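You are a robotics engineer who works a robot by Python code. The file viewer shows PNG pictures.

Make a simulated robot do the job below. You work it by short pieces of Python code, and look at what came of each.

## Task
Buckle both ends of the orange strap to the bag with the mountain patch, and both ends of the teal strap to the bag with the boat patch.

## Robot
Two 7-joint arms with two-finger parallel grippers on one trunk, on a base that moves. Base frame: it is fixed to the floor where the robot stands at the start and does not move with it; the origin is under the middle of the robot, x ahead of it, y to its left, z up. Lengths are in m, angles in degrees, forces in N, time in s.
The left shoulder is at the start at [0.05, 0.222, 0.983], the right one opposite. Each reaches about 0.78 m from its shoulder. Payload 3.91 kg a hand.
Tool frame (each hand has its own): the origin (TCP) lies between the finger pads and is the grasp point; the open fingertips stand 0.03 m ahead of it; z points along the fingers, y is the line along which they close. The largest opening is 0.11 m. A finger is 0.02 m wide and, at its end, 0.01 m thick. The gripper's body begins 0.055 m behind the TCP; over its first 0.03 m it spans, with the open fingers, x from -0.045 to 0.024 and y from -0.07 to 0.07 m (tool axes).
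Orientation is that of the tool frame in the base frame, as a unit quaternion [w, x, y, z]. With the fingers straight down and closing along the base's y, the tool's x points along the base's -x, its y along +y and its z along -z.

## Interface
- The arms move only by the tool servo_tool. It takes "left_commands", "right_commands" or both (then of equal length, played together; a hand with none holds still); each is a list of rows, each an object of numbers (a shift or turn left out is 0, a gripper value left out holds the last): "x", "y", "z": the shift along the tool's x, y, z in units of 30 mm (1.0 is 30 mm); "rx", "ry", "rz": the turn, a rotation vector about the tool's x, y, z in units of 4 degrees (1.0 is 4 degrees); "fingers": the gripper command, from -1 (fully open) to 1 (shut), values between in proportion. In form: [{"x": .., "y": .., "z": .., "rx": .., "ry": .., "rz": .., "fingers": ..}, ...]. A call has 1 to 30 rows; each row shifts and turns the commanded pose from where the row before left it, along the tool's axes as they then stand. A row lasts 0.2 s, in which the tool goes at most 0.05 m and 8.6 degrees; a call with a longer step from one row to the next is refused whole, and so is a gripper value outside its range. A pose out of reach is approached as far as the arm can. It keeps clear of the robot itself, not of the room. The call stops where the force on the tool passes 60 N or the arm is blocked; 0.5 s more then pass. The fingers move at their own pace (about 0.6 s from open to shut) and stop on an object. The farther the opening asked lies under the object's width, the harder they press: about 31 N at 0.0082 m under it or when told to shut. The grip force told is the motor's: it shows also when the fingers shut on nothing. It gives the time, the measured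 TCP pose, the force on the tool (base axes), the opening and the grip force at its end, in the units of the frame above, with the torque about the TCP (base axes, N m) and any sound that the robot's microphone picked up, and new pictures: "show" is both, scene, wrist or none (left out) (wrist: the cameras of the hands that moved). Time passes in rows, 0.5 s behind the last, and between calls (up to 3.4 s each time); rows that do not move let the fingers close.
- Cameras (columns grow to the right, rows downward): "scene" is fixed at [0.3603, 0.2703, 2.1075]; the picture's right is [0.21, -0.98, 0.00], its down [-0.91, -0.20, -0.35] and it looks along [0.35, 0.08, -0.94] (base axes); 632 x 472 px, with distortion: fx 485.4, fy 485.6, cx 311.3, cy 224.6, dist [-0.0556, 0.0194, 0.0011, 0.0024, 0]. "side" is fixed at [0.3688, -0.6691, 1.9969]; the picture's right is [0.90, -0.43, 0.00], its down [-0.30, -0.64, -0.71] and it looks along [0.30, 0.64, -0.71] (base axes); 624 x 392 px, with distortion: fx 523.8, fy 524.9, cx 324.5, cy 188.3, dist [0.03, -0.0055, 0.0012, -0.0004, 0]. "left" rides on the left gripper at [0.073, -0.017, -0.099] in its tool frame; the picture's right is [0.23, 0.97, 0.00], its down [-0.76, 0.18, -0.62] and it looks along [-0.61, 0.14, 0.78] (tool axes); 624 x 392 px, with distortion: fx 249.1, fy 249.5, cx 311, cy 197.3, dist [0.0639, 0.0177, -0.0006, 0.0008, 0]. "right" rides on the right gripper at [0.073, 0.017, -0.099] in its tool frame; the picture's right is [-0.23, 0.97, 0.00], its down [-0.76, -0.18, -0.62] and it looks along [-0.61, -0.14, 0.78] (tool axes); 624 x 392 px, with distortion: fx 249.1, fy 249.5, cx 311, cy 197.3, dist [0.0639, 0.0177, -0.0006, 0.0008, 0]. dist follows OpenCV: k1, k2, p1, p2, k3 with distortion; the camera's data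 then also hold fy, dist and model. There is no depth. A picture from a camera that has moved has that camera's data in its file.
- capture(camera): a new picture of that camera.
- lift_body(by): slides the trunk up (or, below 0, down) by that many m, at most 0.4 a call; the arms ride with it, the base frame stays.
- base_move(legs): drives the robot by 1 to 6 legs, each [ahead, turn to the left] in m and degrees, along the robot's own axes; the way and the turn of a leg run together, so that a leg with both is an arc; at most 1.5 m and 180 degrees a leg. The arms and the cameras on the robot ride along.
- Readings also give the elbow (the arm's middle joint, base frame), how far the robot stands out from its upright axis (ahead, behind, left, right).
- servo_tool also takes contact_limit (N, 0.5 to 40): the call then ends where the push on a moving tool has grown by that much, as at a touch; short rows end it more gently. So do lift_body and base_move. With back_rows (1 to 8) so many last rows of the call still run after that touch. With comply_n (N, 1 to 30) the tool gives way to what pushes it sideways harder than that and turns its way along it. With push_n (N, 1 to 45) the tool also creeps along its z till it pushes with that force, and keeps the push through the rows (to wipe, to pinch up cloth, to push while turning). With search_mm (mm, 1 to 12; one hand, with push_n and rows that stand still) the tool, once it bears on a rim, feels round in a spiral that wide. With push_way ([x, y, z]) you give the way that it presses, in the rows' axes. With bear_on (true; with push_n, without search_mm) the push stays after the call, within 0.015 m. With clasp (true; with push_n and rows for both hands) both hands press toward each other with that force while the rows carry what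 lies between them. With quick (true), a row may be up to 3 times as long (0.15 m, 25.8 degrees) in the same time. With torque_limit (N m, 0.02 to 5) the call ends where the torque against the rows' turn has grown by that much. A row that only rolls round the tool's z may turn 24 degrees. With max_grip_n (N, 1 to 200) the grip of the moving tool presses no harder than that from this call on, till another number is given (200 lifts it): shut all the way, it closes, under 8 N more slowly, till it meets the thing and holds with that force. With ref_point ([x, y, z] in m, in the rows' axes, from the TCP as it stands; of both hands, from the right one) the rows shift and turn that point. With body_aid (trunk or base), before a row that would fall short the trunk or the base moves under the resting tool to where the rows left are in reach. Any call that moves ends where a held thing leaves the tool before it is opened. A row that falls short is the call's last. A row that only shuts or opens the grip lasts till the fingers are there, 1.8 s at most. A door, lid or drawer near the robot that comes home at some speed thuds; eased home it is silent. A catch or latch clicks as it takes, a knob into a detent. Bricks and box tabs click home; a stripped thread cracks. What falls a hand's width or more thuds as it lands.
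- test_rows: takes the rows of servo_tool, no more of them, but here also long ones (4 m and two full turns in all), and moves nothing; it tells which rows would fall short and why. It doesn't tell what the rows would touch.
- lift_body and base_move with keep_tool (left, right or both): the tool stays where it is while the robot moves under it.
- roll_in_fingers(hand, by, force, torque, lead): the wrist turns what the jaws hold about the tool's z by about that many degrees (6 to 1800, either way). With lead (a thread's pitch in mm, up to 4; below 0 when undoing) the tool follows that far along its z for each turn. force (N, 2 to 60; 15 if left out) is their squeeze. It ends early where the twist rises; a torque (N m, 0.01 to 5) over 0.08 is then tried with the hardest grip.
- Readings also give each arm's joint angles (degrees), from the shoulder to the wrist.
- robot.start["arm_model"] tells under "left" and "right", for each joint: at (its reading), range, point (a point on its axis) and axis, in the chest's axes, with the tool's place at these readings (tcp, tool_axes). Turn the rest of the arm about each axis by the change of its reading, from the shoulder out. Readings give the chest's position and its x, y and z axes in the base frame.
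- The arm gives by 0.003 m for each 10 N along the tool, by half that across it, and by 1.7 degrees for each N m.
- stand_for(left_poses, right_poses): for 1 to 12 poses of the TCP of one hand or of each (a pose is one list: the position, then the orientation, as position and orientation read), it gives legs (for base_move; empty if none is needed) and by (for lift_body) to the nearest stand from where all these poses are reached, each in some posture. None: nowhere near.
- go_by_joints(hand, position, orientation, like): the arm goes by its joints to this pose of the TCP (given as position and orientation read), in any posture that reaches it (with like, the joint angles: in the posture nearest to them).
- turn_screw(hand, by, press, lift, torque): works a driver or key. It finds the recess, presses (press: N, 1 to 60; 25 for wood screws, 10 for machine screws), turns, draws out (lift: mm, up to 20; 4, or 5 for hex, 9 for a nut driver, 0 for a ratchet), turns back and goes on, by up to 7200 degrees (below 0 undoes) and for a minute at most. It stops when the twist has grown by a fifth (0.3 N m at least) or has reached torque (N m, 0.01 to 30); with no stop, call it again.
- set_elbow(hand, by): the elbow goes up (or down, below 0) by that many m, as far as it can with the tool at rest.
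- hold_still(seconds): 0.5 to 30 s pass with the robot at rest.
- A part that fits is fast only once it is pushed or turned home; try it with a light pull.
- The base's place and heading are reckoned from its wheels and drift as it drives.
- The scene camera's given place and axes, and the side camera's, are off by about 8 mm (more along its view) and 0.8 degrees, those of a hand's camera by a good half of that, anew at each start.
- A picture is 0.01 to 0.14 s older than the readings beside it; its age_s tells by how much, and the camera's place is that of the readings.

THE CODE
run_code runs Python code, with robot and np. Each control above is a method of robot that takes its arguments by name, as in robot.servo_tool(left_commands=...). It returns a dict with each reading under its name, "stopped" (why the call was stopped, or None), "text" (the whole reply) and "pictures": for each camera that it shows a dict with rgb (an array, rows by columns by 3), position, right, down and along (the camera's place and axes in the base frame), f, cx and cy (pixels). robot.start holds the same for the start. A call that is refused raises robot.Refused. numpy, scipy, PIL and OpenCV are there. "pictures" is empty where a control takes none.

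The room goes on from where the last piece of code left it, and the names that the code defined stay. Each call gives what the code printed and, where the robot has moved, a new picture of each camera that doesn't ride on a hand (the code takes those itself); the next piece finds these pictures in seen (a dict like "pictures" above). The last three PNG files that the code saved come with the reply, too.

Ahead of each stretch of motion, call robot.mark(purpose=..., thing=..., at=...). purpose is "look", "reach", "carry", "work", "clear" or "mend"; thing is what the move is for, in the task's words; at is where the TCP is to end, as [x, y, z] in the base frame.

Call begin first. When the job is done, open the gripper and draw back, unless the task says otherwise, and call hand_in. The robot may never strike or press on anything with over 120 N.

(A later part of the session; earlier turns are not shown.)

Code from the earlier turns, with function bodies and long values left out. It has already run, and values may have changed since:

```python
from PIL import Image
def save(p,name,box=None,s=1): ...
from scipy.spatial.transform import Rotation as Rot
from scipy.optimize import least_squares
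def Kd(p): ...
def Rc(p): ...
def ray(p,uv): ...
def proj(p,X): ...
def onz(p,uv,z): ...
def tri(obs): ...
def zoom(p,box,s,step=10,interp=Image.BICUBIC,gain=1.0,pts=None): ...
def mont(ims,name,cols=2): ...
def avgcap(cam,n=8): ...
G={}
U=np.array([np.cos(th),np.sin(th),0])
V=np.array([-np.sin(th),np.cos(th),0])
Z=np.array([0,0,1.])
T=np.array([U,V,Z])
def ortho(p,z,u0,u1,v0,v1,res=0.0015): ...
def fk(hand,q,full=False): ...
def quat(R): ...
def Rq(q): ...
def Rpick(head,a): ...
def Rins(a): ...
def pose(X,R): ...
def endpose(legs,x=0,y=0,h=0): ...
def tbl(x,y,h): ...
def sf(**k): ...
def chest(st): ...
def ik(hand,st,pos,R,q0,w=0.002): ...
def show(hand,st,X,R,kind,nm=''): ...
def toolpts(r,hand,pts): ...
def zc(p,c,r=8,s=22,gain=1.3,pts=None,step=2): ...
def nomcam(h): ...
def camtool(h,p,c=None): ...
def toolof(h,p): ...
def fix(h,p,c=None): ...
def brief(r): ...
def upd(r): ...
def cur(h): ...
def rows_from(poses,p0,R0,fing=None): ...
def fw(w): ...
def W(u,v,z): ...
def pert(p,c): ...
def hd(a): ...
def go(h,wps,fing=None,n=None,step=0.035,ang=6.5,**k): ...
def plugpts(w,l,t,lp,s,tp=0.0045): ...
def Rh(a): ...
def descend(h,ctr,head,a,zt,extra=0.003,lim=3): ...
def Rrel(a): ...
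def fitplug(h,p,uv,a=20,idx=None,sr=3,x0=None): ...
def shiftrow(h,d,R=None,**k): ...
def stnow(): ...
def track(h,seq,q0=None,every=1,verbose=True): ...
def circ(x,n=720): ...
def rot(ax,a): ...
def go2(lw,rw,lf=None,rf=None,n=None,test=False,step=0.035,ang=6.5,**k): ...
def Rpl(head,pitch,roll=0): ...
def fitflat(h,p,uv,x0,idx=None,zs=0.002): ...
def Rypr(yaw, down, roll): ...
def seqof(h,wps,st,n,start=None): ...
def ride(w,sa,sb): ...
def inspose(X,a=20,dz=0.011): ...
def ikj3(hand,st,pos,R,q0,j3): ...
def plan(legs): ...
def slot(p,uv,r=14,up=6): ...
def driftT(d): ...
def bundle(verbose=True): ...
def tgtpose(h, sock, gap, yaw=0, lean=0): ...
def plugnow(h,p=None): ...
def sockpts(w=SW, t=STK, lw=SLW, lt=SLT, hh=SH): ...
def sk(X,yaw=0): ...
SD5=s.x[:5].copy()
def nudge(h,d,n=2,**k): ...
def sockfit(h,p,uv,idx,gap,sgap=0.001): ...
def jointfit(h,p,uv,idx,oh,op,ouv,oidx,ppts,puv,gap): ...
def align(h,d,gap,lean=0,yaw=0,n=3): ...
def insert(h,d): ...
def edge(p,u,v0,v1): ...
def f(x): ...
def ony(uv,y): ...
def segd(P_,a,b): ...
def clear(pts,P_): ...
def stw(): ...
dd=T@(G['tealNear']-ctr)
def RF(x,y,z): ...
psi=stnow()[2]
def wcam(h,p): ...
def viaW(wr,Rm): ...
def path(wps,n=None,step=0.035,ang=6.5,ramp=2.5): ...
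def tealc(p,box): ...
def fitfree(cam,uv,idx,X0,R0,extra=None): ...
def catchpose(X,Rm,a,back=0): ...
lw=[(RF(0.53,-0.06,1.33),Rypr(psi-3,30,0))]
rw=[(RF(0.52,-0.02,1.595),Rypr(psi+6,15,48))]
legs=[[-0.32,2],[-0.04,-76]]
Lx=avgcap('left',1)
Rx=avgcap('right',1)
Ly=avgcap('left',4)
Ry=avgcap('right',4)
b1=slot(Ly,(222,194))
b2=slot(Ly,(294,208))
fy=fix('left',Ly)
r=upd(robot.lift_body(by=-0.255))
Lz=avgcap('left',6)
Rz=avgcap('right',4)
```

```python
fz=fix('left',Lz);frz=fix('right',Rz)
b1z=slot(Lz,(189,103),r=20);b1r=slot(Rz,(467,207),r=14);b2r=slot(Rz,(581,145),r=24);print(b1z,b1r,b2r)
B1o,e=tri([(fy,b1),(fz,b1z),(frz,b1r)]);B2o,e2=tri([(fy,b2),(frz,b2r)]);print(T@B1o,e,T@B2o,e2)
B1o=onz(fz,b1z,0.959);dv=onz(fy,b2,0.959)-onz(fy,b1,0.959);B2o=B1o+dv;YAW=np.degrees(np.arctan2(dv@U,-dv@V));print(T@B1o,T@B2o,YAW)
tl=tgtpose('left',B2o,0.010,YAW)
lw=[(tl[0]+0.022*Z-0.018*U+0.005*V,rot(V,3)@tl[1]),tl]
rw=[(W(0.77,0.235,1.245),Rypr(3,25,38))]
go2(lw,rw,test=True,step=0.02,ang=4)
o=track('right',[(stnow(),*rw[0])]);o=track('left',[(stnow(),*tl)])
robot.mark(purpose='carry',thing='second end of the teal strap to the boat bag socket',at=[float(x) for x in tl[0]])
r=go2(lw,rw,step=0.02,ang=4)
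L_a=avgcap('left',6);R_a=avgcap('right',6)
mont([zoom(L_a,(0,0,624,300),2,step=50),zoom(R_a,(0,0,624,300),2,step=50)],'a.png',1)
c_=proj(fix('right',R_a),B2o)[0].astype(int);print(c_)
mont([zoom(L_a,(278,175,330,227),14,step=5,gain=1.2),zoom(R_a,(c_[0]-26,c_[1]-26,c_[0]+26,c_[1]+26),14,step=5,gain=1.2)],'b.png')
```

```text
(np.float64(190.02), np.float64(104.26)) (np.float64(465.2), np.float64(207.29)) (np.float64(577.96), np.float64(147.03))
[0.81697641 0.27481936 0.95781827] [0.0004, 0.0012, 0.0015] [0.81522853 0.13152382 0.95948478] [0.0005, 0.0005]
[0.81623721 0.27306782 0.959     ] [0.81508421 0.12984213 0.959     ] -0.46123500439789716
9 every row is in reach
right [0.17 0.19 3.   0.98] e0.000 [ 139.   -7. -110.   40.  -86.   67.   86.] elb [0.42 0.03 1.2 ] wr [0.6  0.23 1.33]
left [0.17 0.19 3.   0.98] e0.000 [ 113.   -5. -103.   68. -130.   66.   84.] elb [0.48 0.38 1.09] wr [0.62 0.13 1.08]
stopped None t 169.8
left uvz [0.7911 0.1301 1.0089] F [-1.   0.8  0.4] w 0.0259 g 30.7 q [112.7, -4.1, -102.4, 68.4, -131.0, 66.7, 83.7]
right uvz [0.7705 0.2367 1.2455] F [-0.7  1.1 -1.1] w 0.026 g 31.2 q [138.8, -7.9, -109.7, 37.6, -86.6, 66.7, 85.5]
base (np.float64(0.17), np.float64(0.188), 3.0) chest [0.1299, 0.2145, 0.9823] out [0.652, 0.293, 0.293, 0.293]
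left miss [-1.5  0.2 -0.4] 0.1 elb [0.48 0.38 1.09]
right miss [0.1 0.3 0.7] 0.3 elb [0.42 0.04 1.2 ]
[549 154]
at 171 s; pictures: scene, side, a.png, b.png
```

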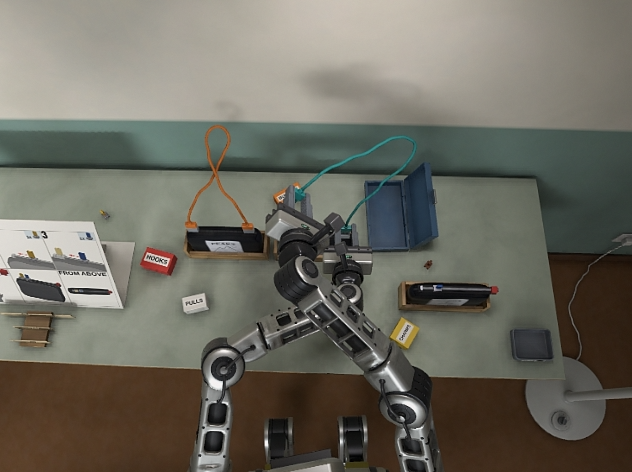

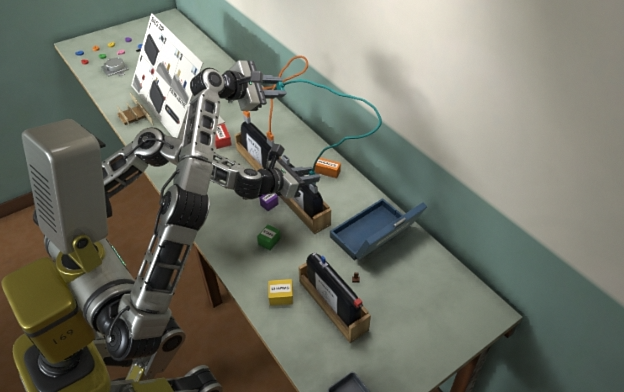

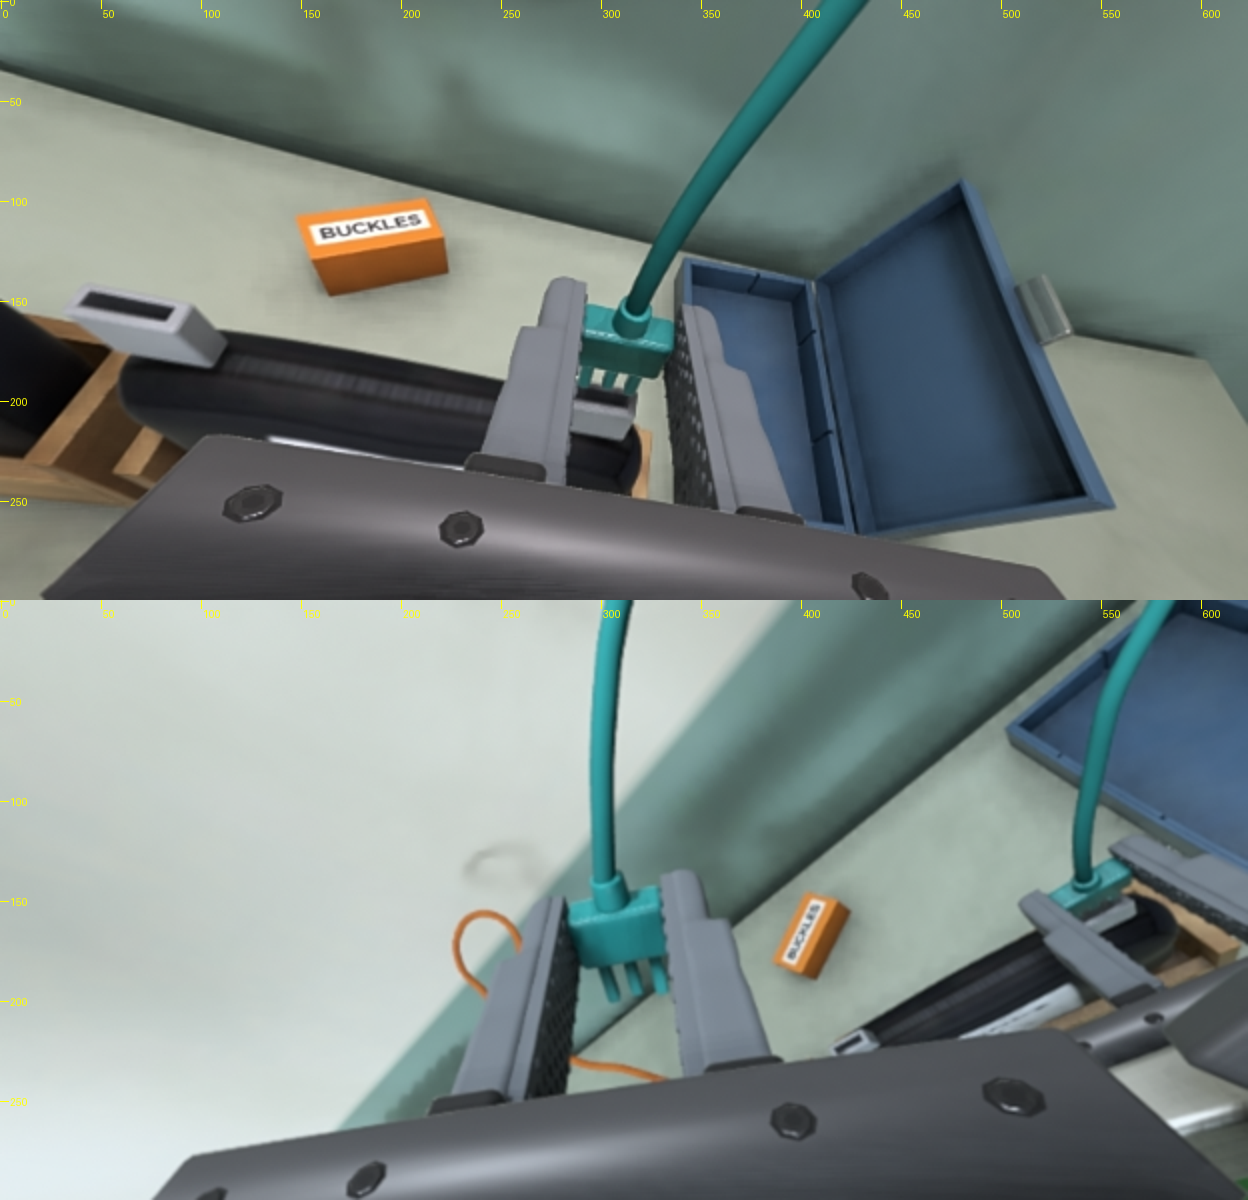

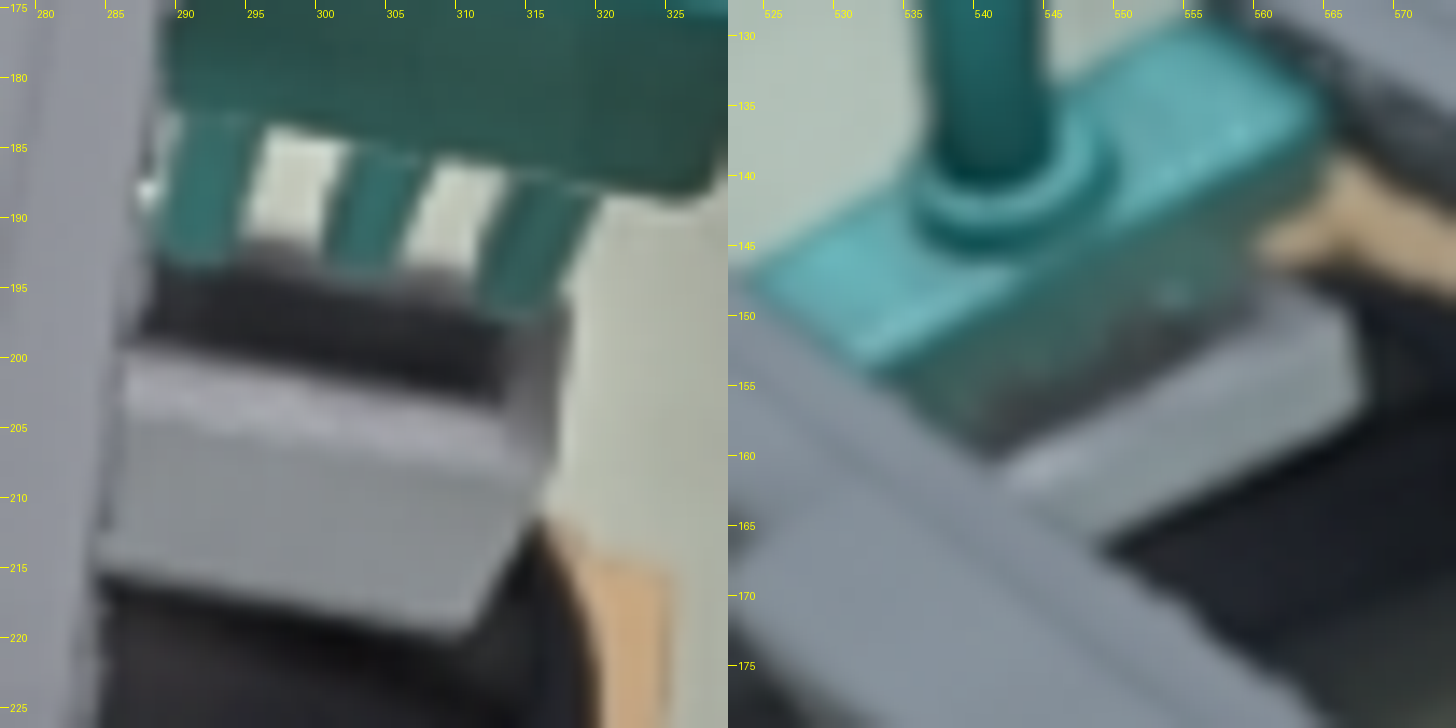

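```python
uvL=[(313.5,204.2),(286.8,199),(318.3,194.8),(317,208),(310.2,220.8)];iL=[6,7,1,2,8]
tip,_=plugnow('left',L_a);g=tip[2]-0.959;print('gap',g)
d1=sockfit('left',L_a,uvL,iL,g,0.001)
rear=-0.0172-0.0173
d2=jointfit('left',L_a,uvL,iL,'right',R_a,[(566.5,149.3),(568.4,157)],[2,8],[[rear,-.0131,.00485],[rear,.0131,.00485],[rear,.0131,-.00485],[rear,-.0131,-.00485]],[(532.3,154.8),(566.2,136.5),(556.5,128),(522.8,146.5)],g)
d=(d1+d2)/2
robot.mark(purpose='work',thing='buckle the second end of the teal strap',at=[float(x) for x in tl[0]+d-0.017*Z])
r=align('left',d,0.0025)
L_b=avgcap('left',6);R_b=avgcap('right',6)
mont([zoom(L_b,(278,175,330,227),14,step=5,gain=1.2),zoom(R_b,(c_[0]-26,c_[1]-26,c_[0]+26,c_[1]+26),14,step=5,gain=1.2)],'b.png')
```

```text
gap 0.010171486567630672
socket-tip mm [  1.1   0.1 -10.6] yaw -0.7 rms 0.38 plug axis [ 0.    -0.001 -1.   ] plug y [-0.007 -1.     0.001]
socket-tip mm [  2.1  -0.1 -12.3] +- [0.6 0.2 1.1] yaw -0.6 lean 2.2 cam [ 0.9 -2.2  1.3] rms 1.06 axis [ 0.    -0.001 -1.   ] [-0.007 -1.     0.001]
stopped None t 171.6
left uvz [0.7926 0.13   0.9994] F [ 0.4  0.  -0.3] w 0.0259 g 30.8 q [111.7, -4.3, -103.0, 68.1, -131.9, 66.2, 84.4]
right uvz [0.7705 0.2354 1.2459] F [0.8 0.3 0. ] w 0.026 g 31.0 q [138.8, -7.7, -109.7, 38.0, -86.7, 66.7, 85.7]
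base (np.float64(0.17), np.float64(0.188), 3.0) chest [0.13, 0.2145, 0.9823] out [0.655, 0.293, 0.293, 0.293]
at 172 s; pictures: scene, side, b.png
```

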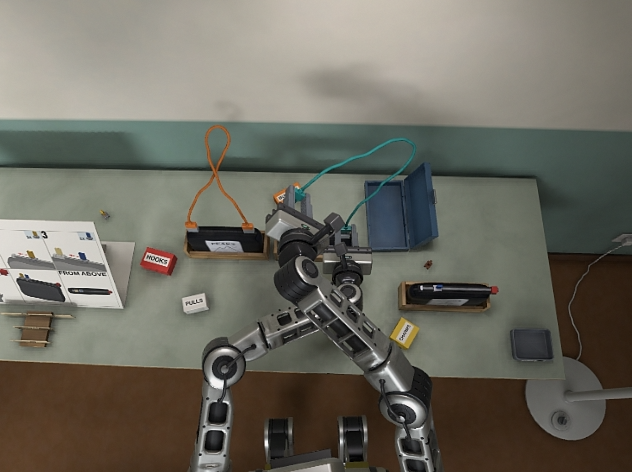

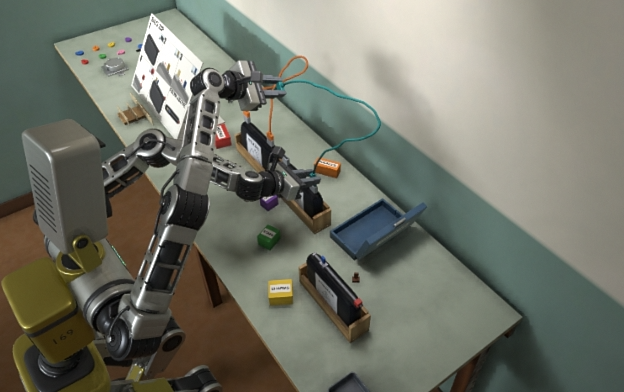

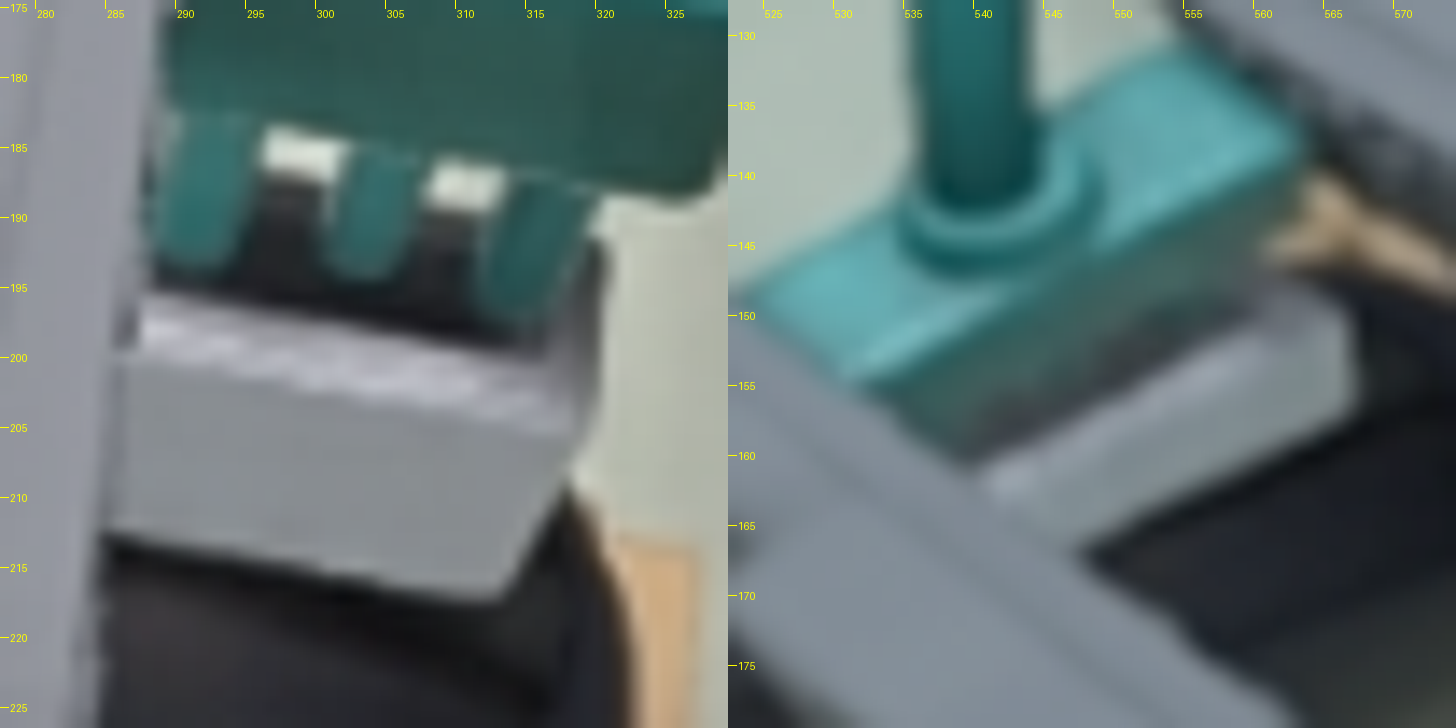

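```python
d=sockfit('left',L_b,[(316.2,200.5),(288,195.3),(321.2,191.5),(320,204.8),(312.7,217.9)],iL,0.0024,0.0007)
def insert(h,d):
    p0,R0=cur(h);ax=plugnow(h)[1][:,0];gap=d@ax;lat=d-gap*ax
    rows=[shiftrow(h,lat+0.0005*ax,R0)]+[shiftrow(h,(gap+0.0095)/5*ax,R0) for _ in range(5)]
    r=upd(robot.servo_tool(**{h+'_commands':rows},contact_limit=9));dep=(cur(h)[0]-p0)@ax-gap
    print('entered mm',round(dep*1000,1),r['stopped'],r[h+'_wrist_force'])
    if r['stopped'] or dep<0.004: brief(r);return r,p0
    r=upd(robot.servo_tool(**{h+'_commands':[shiftrow(h,0.00235*ax,R0) for _ in range(10)]},contact_limit=30));brief(r)
    print('depth mm',round(((cur(h)[0]-p0)@ax-gap)*1000,1));return r,p0
if abs(d@U)<0.0015 and abs(d@V)<0.0015:
    r,p0=insert('left',d)
    L_c=avgcap('left',4);R_c=avgcap('right',4)
    mont([zoom(L_c,(275,140,355,220),9,step=5,gain=1.3),zoom(R_c,(505,110,585,190),9,step=5,gain=1.3)],'a.png')
```

```text
socket-tip mm [-0.2 -0.2 -2.6] yaw -0.7 rms 0.23 plug axis [-0.002 -0.004 -1.   ] plug y [-0.008 -1.     0.004]
entered mm 6.9 None [0.2, -0.4, 4.2]
stopped None t 176.1
left uvz [0.792  0.1305 0.9825] F [-2.3 -1.4 28.3] w 0.0259 g 30.4 q [109.5, -3.8, -104.7, 70.7, -137.3, 66.2, 89.4]
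right uvz [0.7676 0.2364 1.2463] F [-0.5 -0.4 -1. ] w 0.026 g 31.1 q [138.8, -7.6, -109.8, 38.1, -86.7, 66.7, 85.8]
base (np.float64(0.17), np.float64(0.188), 3.0) chest [0.1272, 0.2146, 0.9825] out [0.653, 0.293, 0.293, 0.293]
heard snap
depth mm 15.2
at 176 s; pictures: scene, side, a.png
```

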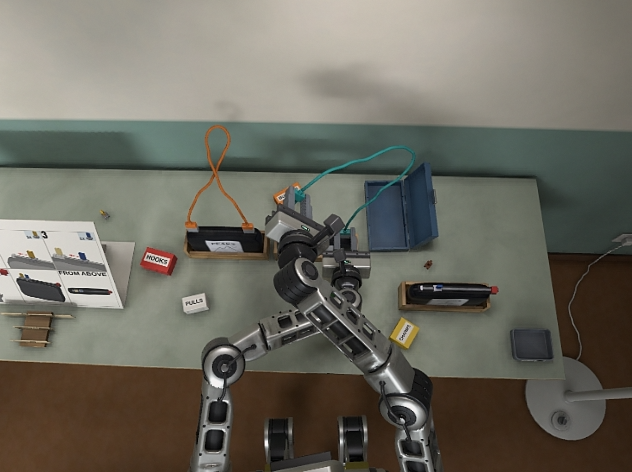

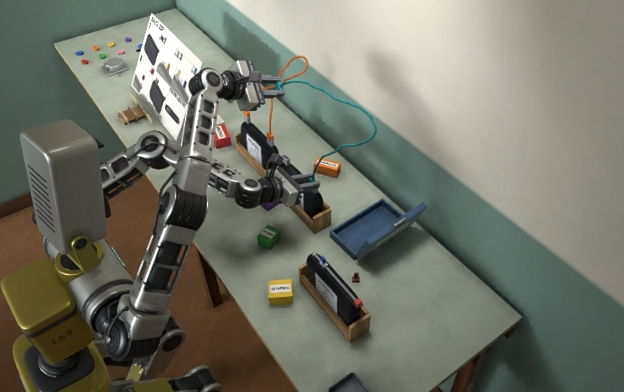

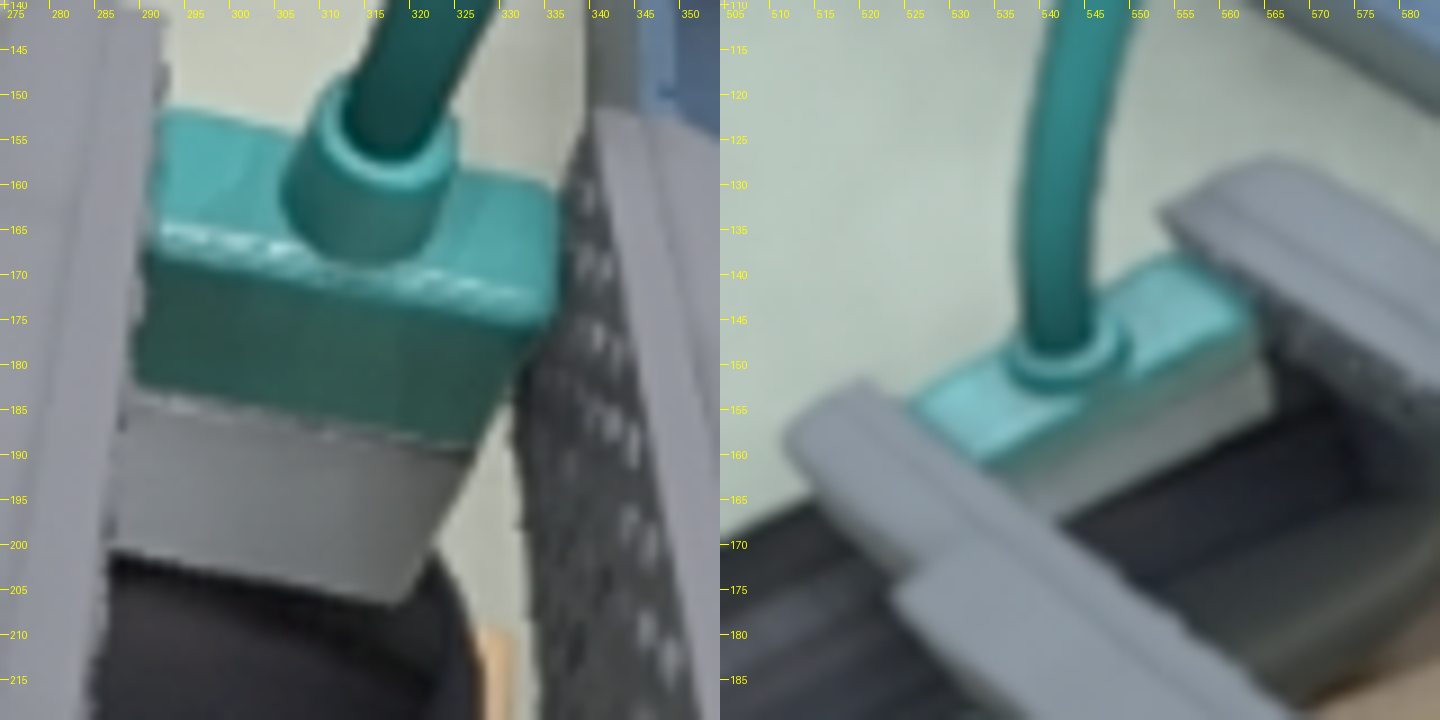

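```python
pl=avgcap('left',4);pr=avgcap('right',4);ps=avgcap('side',3);pc=avgcap('scene',3)
mont([Image.fromarray(pl['rgb']),Image.fromarray(pr['rgb']),Image.fromarray(ps['rgb']),Image.fromarray(pc['rgb'])],'a.png',2)
```

```text
at 176 s; pictures: a.png
```

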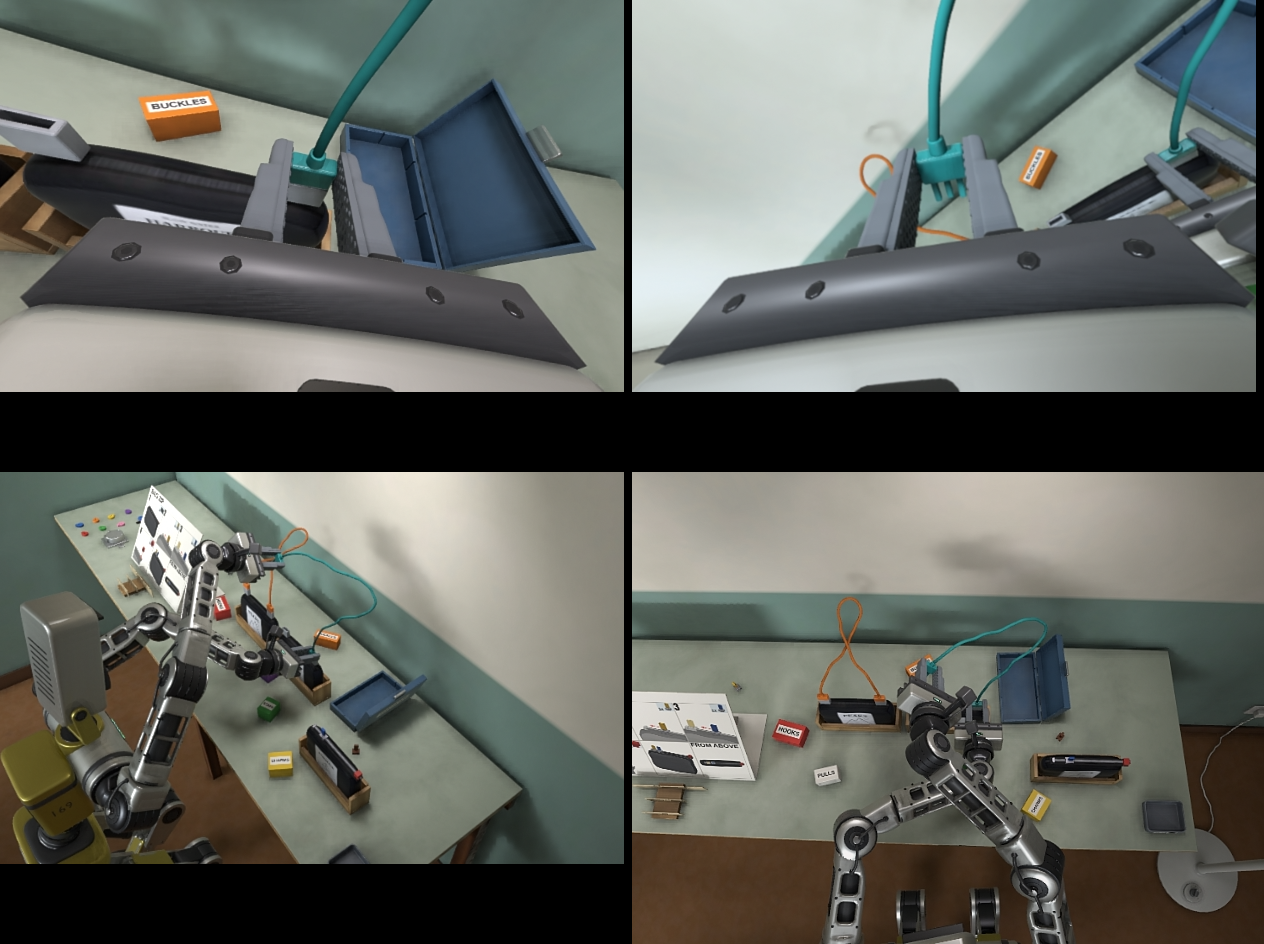

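```python
p0,R0=cur('left');ax=plugnow('left')[1][:,0];print(T@ax)
pre=avgcap('left',4)
robot.mark(purpose='work',thing='teal strap, first end: light pull to try the buckle',at=[float(x) for x in p0-0.003*ax])
r=upd(robot.servo_tool(left_commands=[shiftrow('left',-s*ax/1000,R0) for s in (6,6,5,2.5,1.5)]));brief(r)
print((T@(cur('left')[0]-p0)*1000).round(1))
post=avgcap('left',4)
mont([zoom(pre,(260,120,380,240),5,gain=1.4),zoom(post,(260,120,380,240),5,gain=1.4)],'a.png',2)
```

```text
[ 0.04080073 -0.00893043 -0.99912739]
stopped None t 177.6
left uvz [0.7945 0.1304 0.9838] F [-0.1  0.  -1.5] w 0.0259 g 29.8 q [110.1, -3.9, -103.5, 69.3, -133.9, 66.3, 86.1]
right uvz [0.769  0.2359 1.2454] F [-0.4  0.3 -1.5] w 0.026 g 30.8 q [138.8, -7.7, -109.7, 37.8, -86.6, 66.7, 85.6]
base (np.float64(0.17), np.float64(0.188), 3.0) chest [0.1292, 0.2148, 0.9811] out [0.655, 0.293, 0.293, 0.293]
[3.5 0.9 2.4]
at 178 s; pictures: scene, side, a.png
```

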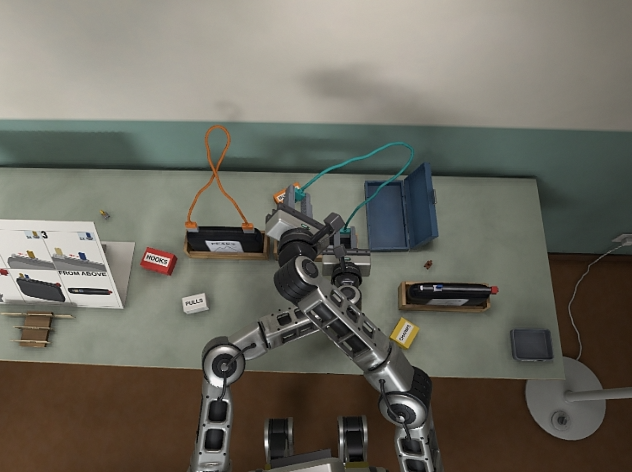

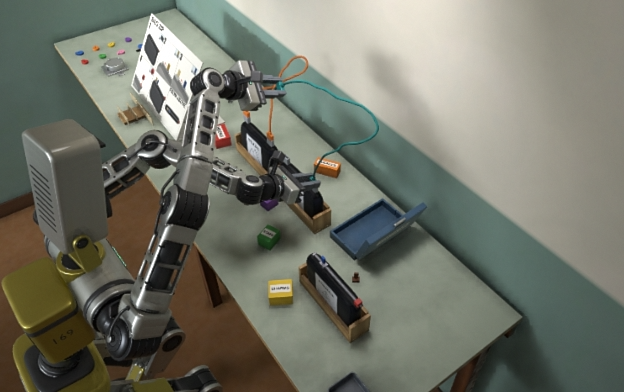

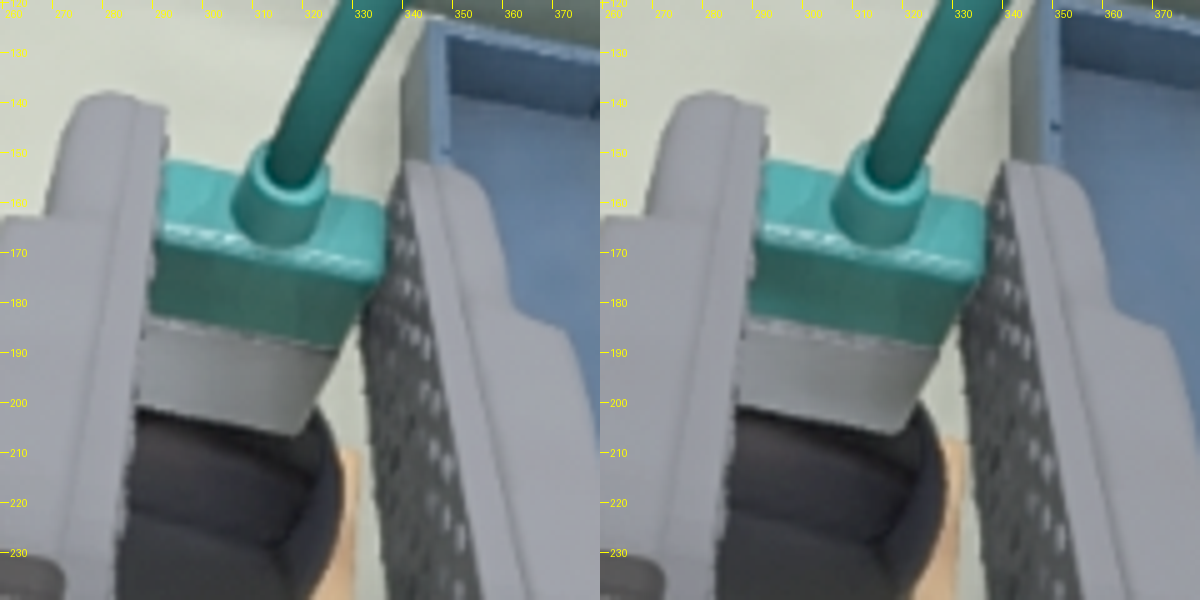

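```python
pL,RL=cur('left');pR,RR=cur('right');st=stnow()
pl1=pL+0.003*ax-0.05*RL[:,2]
print(T@pl1)
RLp=Rypr(-30,20,0)
lw=[(W(0.705,0.20,1.015),Rypr(-5,22,0)),(W(0.685,0.34,1.03),Rypr(-18,21,0)),(W(0.69,0.46,1.035),RLp)]
seq=[(st,p,R) for p,R in path([(pl1,RL)]+lw)]
oL=track('left',seq,every=2)
pt,Rt=tgtpose('right',B1o,0.010,YAW);print(T@pt,(T@Rt).round(2))
rw=[(W(0.765,0.255,1.15),Rypr(2,18,22)),(W(0.775,0.272,1.05),Rypr(0,9,4)),(pt,Rt)]
seq=[(st,p,R) for p,R in path([(pR,RR)]+rw)]
oR=track('right',seq,every=1)
```

```text
[0.74985688 0.13016342 1.00039474]
left [0.17 0.19 3.   0.98] e0.000 [ 115.    2. -101.   85. -133.   74.   91.] elb [0.48 0.42 1.1 ] wr [0.57 0.14 1.08]
left [0.17 0.19 3.   0.98] e0.000 [ 118.   15. -100.  102. -133.   74.   92.] elb [0.47 0.48 1.12] wr [0.53 0.2  1.08]
left [0.17 0.19 3.   0.98] e0.000 [ 119.   31. -100.  114. -133.   66.   86.] elb [0.43 0.56 1.11] wr [0.52 0.28 1.09]
left [0.17 0.19 3.   0.98] e0.000 [ 121.   47. -101.  119. -130.   54.   73.] elb [0.39 0.63 1.09] wr [0.52 0.37 1.1 ]
left [0.17 0.19 3.   0.98] e0.000 [ 122.   61. -104.  118. -117.   40.   51.] elb [0.33 0.67 1.06] wr [0.52 0.46 1.1 ]
left [0.17 0.19 3.   0.98] e0.000 [ 121.   70. -103.  111.  -91.   33.   17.] elb [0.3  0.69 1.04] wr [0.53 0.53 1.1 ]
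left [0.17 0.19 3.   0.98] e0.000 [ 119.   71. -102.  109.  -84.   33.    9.] elb [0.29 0.69 1.03] wr [0.54 0.55 1.1 ]
[0.78878251 0.27287797 1.00062241] [[ 0.09 -0.01  1.  ]
 [ 0.01 -1.   -0.01]
 [ 1.    0.01 -0.09]]
right [0.17 0.19 3.   0.98] e0.000 [ 140.   -5. -111.   45.  -88.   65.   89.] elb [0.43 0.03 1.2 ] wr [0.6  0.23 1.31]
right [0.17 0.19 3.   0.98] e0.000 [ 140.   -3. -113.   54.  -92.   63.   94.] elb [0.42 0.01 1.2 ] wr [0.59 0.24 1.28]
right [0.17 0.19 3.   0.98] e0.000 [ 141.   -2. -116.   63.  -97.   60.   99.] elb [0.42 0.01 1.2 ] wr [0.59 0.24 1.24]
right [0.17 0.19 3.   0.98] e0.000 [ 140.   -2. -119.   69. -103.   58.  103.] elb [0.43 0.01 1.2 ] wr [0.58 0.25 1.21]
right [0.17 0.19 3.   0.98] e0.000 [ 140.   -4. -123.   73. -109.   57.  108.] elb [0.43 0.02 1.2 ] wr [0.58 0.26 1.17]
right [0.17 0.19 3.   0.98] e0.000 [ 138.   -6. -126.   76. -115.   57.  111.] elb [0.43 0.03 1.19] wr [0.58 0.27 1.14]
right [0.17 0.19 3.   0.98] e0.000 [ 137.   -8. -129.   78. -121.   58.  115.] elb [0.44 0.04 1.18] wr [0.59 0.27 1.1 ]
right [0.17 0.19 3.   0.98] e0.000 [ 134.  -11. -132.   79. -126.   59.  118.] elb [0.45 0.05 1.17] wr [0.59 0.27 1.06]
right [0.17 0.19 3.   0.98] e0.000 [ 131.  -12. -135.   79. -131.   60.  121.] elb [0.45 0.06 1.16] wr [0.6  0.27 1.03]
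right [0.17 0.19 3.   0.98] e0.000 [ 129.  -13. -136.   78. -133.   61.  123.] elb [0.46 0.06 1.15] wr [0.6  0.27 1.02]
at 178 s; pictures: none, as the robot has not moved
```

```python
robot.mark(purpose='clear',thing='teal strap, first end',at=[float(x) for x in lw[-1][0]])
rows=[shiftrow('left',0.003*ax,RL),dict(fingers=float(fw(0.055))),dict(x=0.0)]
pa=pL+0.003*ax
ps_=path([(pa,RL),(pa-0.025*RL[:,2],RL),(pa-0.055*RL[:,2],RL)]+[(W(0.705,0.20,1.02),lw[0][1])]+lw[1:],None,0.033,6.5,3)
print(np.array([T@p for p,_ in ps_]).round(3))
rows+=rows_from(ps_,pa,RL)
print(len(rows),robot.test_rows(left_commands=rows)['text'])
```

```text
[[0.787 0.13  0.985]
 [0.767 0.13  0.993]
 [0.741 0.131 1.004]
 [0.723 0.152 1.012]
 [0.709 0.185 1.018]
 [0.701 0.215 1.022]
 [0.695 0.244 1.024]
 [0.69  0.275 1.026]
 [0.686 0.306 1.028]
 [0.685 0.337 1.03 ]
 [0.685 0.368 1.031]
 [0.686 0.398 1.033]
 [0.687 0.429 1.034]
 [0.689 0.45  1.035]
 [0.69  0.46  1.035]]
18 every row is in reach
at 178 s; pictures: scene, side
```

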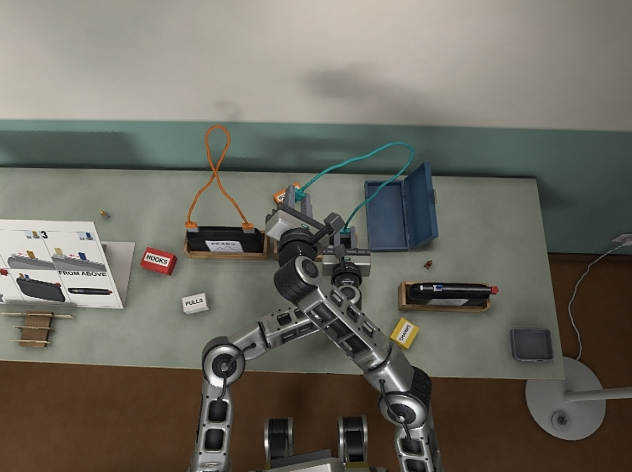

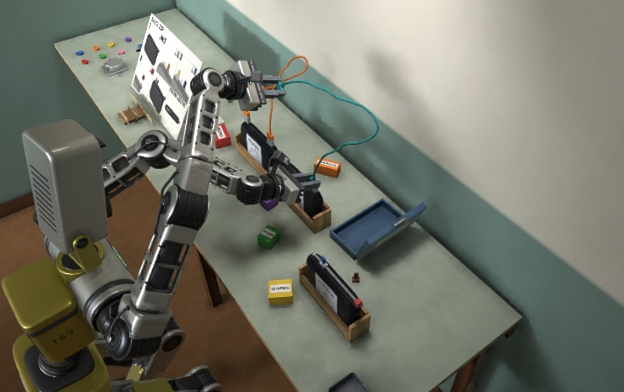

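```python
r=upd(robot.servo_tool(left_commands=rows));brief(r)
pl=avgcap('left',4);pr=avgcap('right',4)
mont([Image.fromarray(pl['rgb']),Image.fromarray(pr['rgb'])],'a.png',2)
```

```text
stopped None t 181.8
left uvz [0.6877 0.4605 1.037 ] F [-0.3  0.5  0.2] w 0.0546 g 0.1 q [122.3, 71.4, -104.6, 108.6, -83.4, 32.3, 8.0]
right uvz [0.7689 0.2355 1.2452] F [-0.  -0.2 -0.7] w 0.026 g 31.6 q [138.8, -8.0, -109.6, 37.1, -86.5, 66.9, 85.1]
base (np.float64(0.17), np.float64(0.188), 3.0) chest [0.1303, 0.2145, 0.9802] out [0.64, 0.293, 0.563, 0.293]
at 182 s; pictures: scene, side, a.png
```

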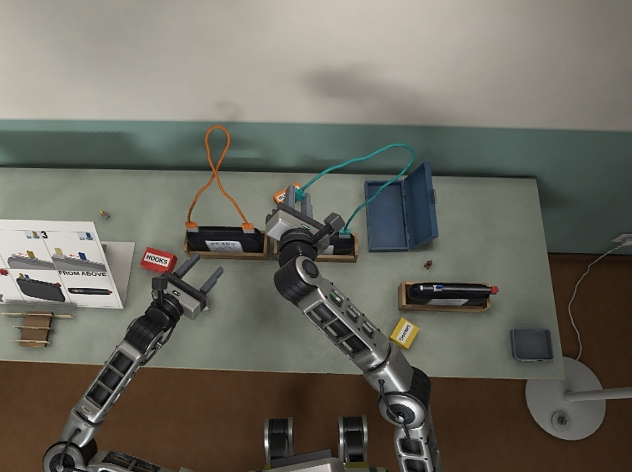

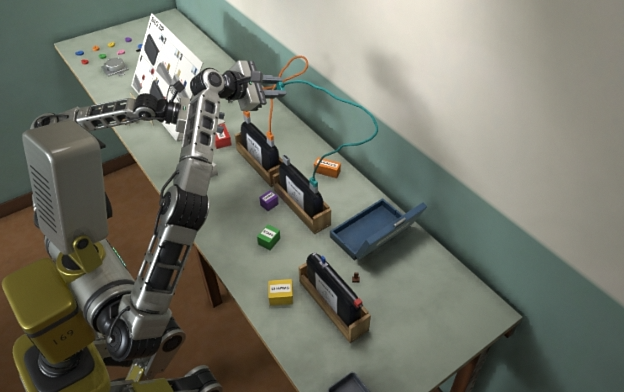

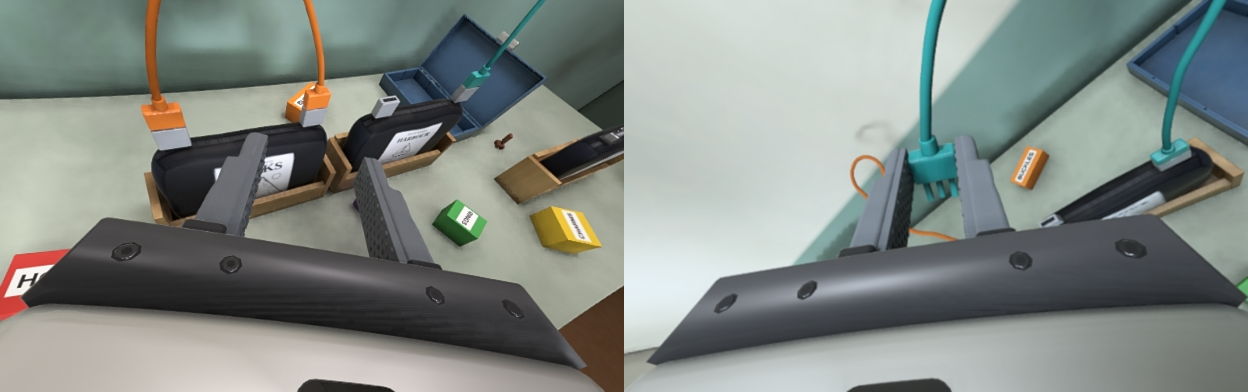

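```python
pl=avgcap('left',8);pr=avgcap('right',8)
M=sockpts(*SD5);K=B1o+M@Rh(YAW).T
a=proj(fix('left',pl),K);b=proj(fix('right',pr),K);print(a.round(1),b.round(1))
mont([zoom(pl,(362,85,412,135),12,step=5,gain=1.3,pts=a),zoom(pr,(405,195,455,245),12,step=5,gain=1.3,pts=b)],'a.png',2)
```

```text
[[379.6  98.1]
 [396.2  95.4]
 [400.9 101.4]
 [384.3 104.3]
 [382.6  99.3]
 [395.5  97.2]
 [398.  100.2]
 [385.  102.5]
 [391.9 115.7]
 [376.1 118.7]] [[415.1 222.5]
 [431.3 213.3]
 [435.6 220. ]
 [419.  229. ]
 [417.8 223.1]
 [430.5 216. ]
 [432.7 219.4]
 [419.8 226.4]
 [441.4 221.9]
 [425.2 230.5]]
at 182 s; pictures: a.png
```

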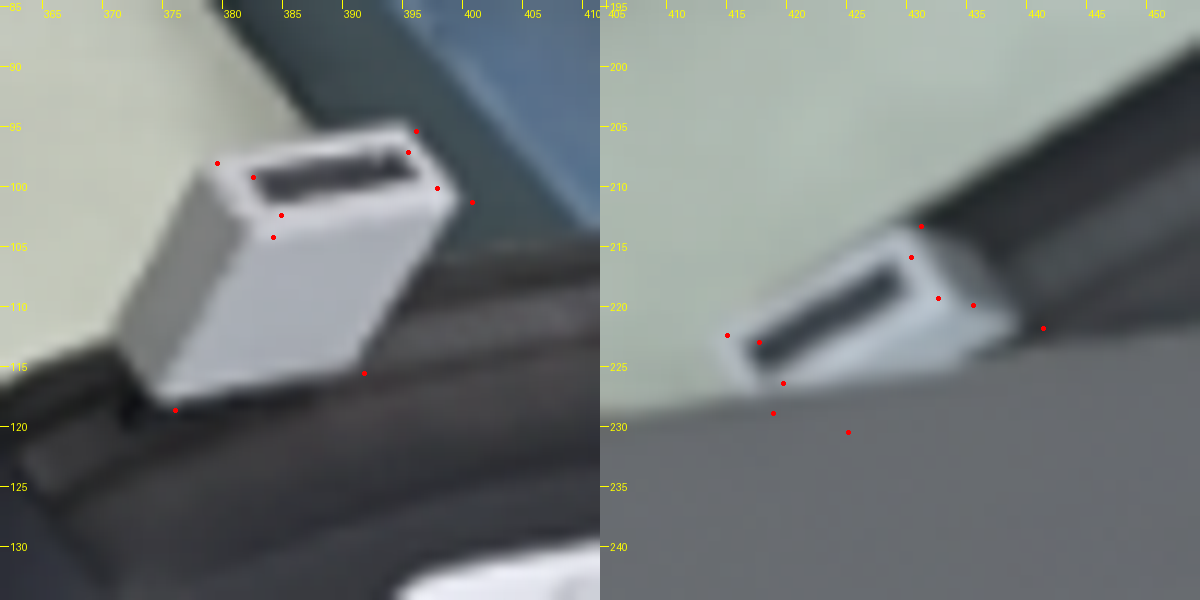

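```python
cl=fix('left',pl);cr=fix('right',pr)
s=least_squares(lambda x:np.r_[proj(cl,(B1o+x@T)[None])[0]-[389.2,99.2],proj(cr,(B1o+x@T)[None])[0]-[423.4,221.1],x[2]/0.002],[0,0,0],x_scale=.001);print(s.x*1000,s.fun)
B1n=B1o+s.x@T;print(T@B1n)
pt,Rt=tgtpose('right',B1n,0.010,YAW)
pR,RR=cur('right')
rw=[(W(0.772,0.256,1.15),Rypr(2,20,22)),(W(0.783,0.273,1.055),Rypr(0,11,5)),(pt,Rt)]
ps_=path([(pR,RR)]+rw,None,0.028,5.5,3)
rows=rows_from(ps_,pR,RR)
print(np.array([T@p for p,_ in ps_]).round(3))
print(robot.test_rows(right_commands=rows)['text'])
```

```text
[1.03076908 1.54602371 0.34446172] [-0.16971812 -0.06173496  0.19499562  0.05753164  0.17223086]
[0.81726798 0.27461384 0.95934446]
[[0.771 0.237 1.236]
 [0.771 0.241 1.22 ]
 [0.771 0.247 1.196]
 [0.772 0.252 1.172]
 [0.772 0.257 1.147]
 [0.774 0.262 1.123]
 [0.777 0.267 1.099]
 [0.78  0.271 1.075]
 [0.784 0.273 1.05 ]
 [0.787 0.274 1.026]
 [0.789 0.274 1.009]
 [0.79  0.274 1.001]]
every row is in reach
at 182 s; pictures: scene, side
```

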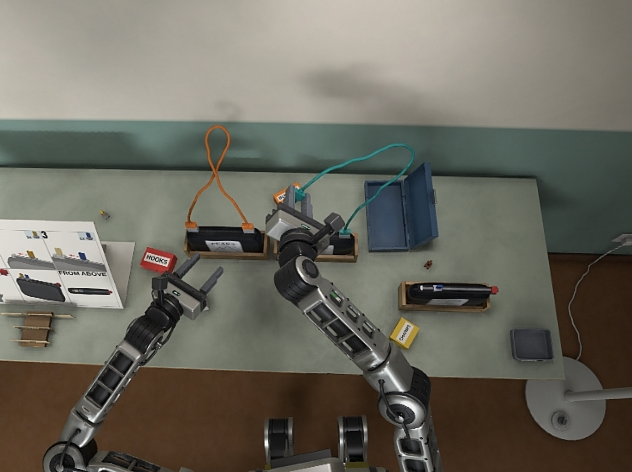

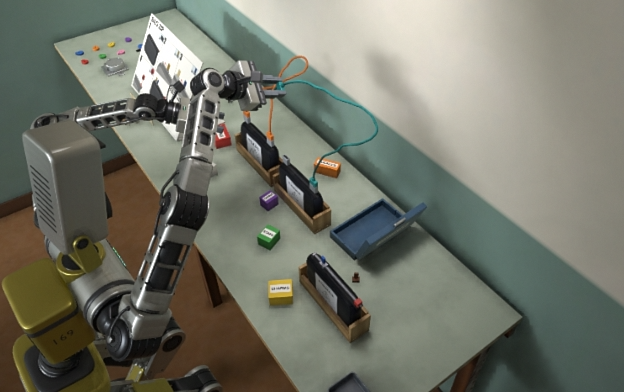

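```python
robot.mark(purpose='carry',thing='teal strap, second end, to the free socket of the bag with the boat patch',at=[float(x) for x in pt])
r=upd(robot.servo_tool(right_commands=rows));brief(r)
p,R=cur('right');print('miss',(T@(p-pt)*1000).round(1),np.degrees(T@Rot.from_matrix(R@Rt.T).as_rotvec()).round(2))
pl=avgcap('left',8);pr=avgcap('right',8)
mont([Image.fromarray(pl['rgb']),Image.fromarray(pr['rgb'])],'a.png',2)
K=B1n+M@Rh(YAW).T
a=proj(fix('left',pl),K);b=proj(fix('right',pr),K);print(a.round(1),b.round(1))
mont([zoom(pl,(365,60,425,125),10,step=5,gain=1.3),zoom(pr,(290,170,350,235),10,step=5,gain=1.3)],'b.png',2)
```

```text
stopped None t 184.6
left uvz [0.6877 0.4605 1.0369] F [-0.1  0.9  0.3] w 0.0546 g 0.0 q [122.3, 71.4, -104.6, 108.6, -83.5, 32.3, 8.1]
right uvz [0.788  0.2738 1.0017] F [-1.1 -0.9  0.3] w 0.026 g 31.4 q [124.0, -9.1, -128.4, 77.0, -138.5, 65.6, 116.6]
base (np.float64(0.17), np.float64(0.188), 3.0) chest [0.1302, 0.2145, 0.9806] out [0.656, 0.293, 0.563, 0.293]
miss [-1.9 -0.3  0.7] [ 0.24 -0.14  0.13]
[[378.7  97.3]
 [395.3  94.6]
 [400.  100.6]
 [383.3 103.5]
 [381.7  98.4]
 [394.7  96.3]
 [397.1  99.4]
 [384.1 101.6]
 [391.1 114.9]
 [375.2 118. ]] [[302.8 203.2]
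 [338.9 197.1]
 [340.5 208.5]
 [302.7 214.6]
 [306.7 205.2]
 [335.2 200.5]
 [335.9 206.3]
 [306.7 211.1]
 [344.7 229.1]
 [309.9 234.3]]
at 185 s; pictures: scene, side, a.png, b.png
```

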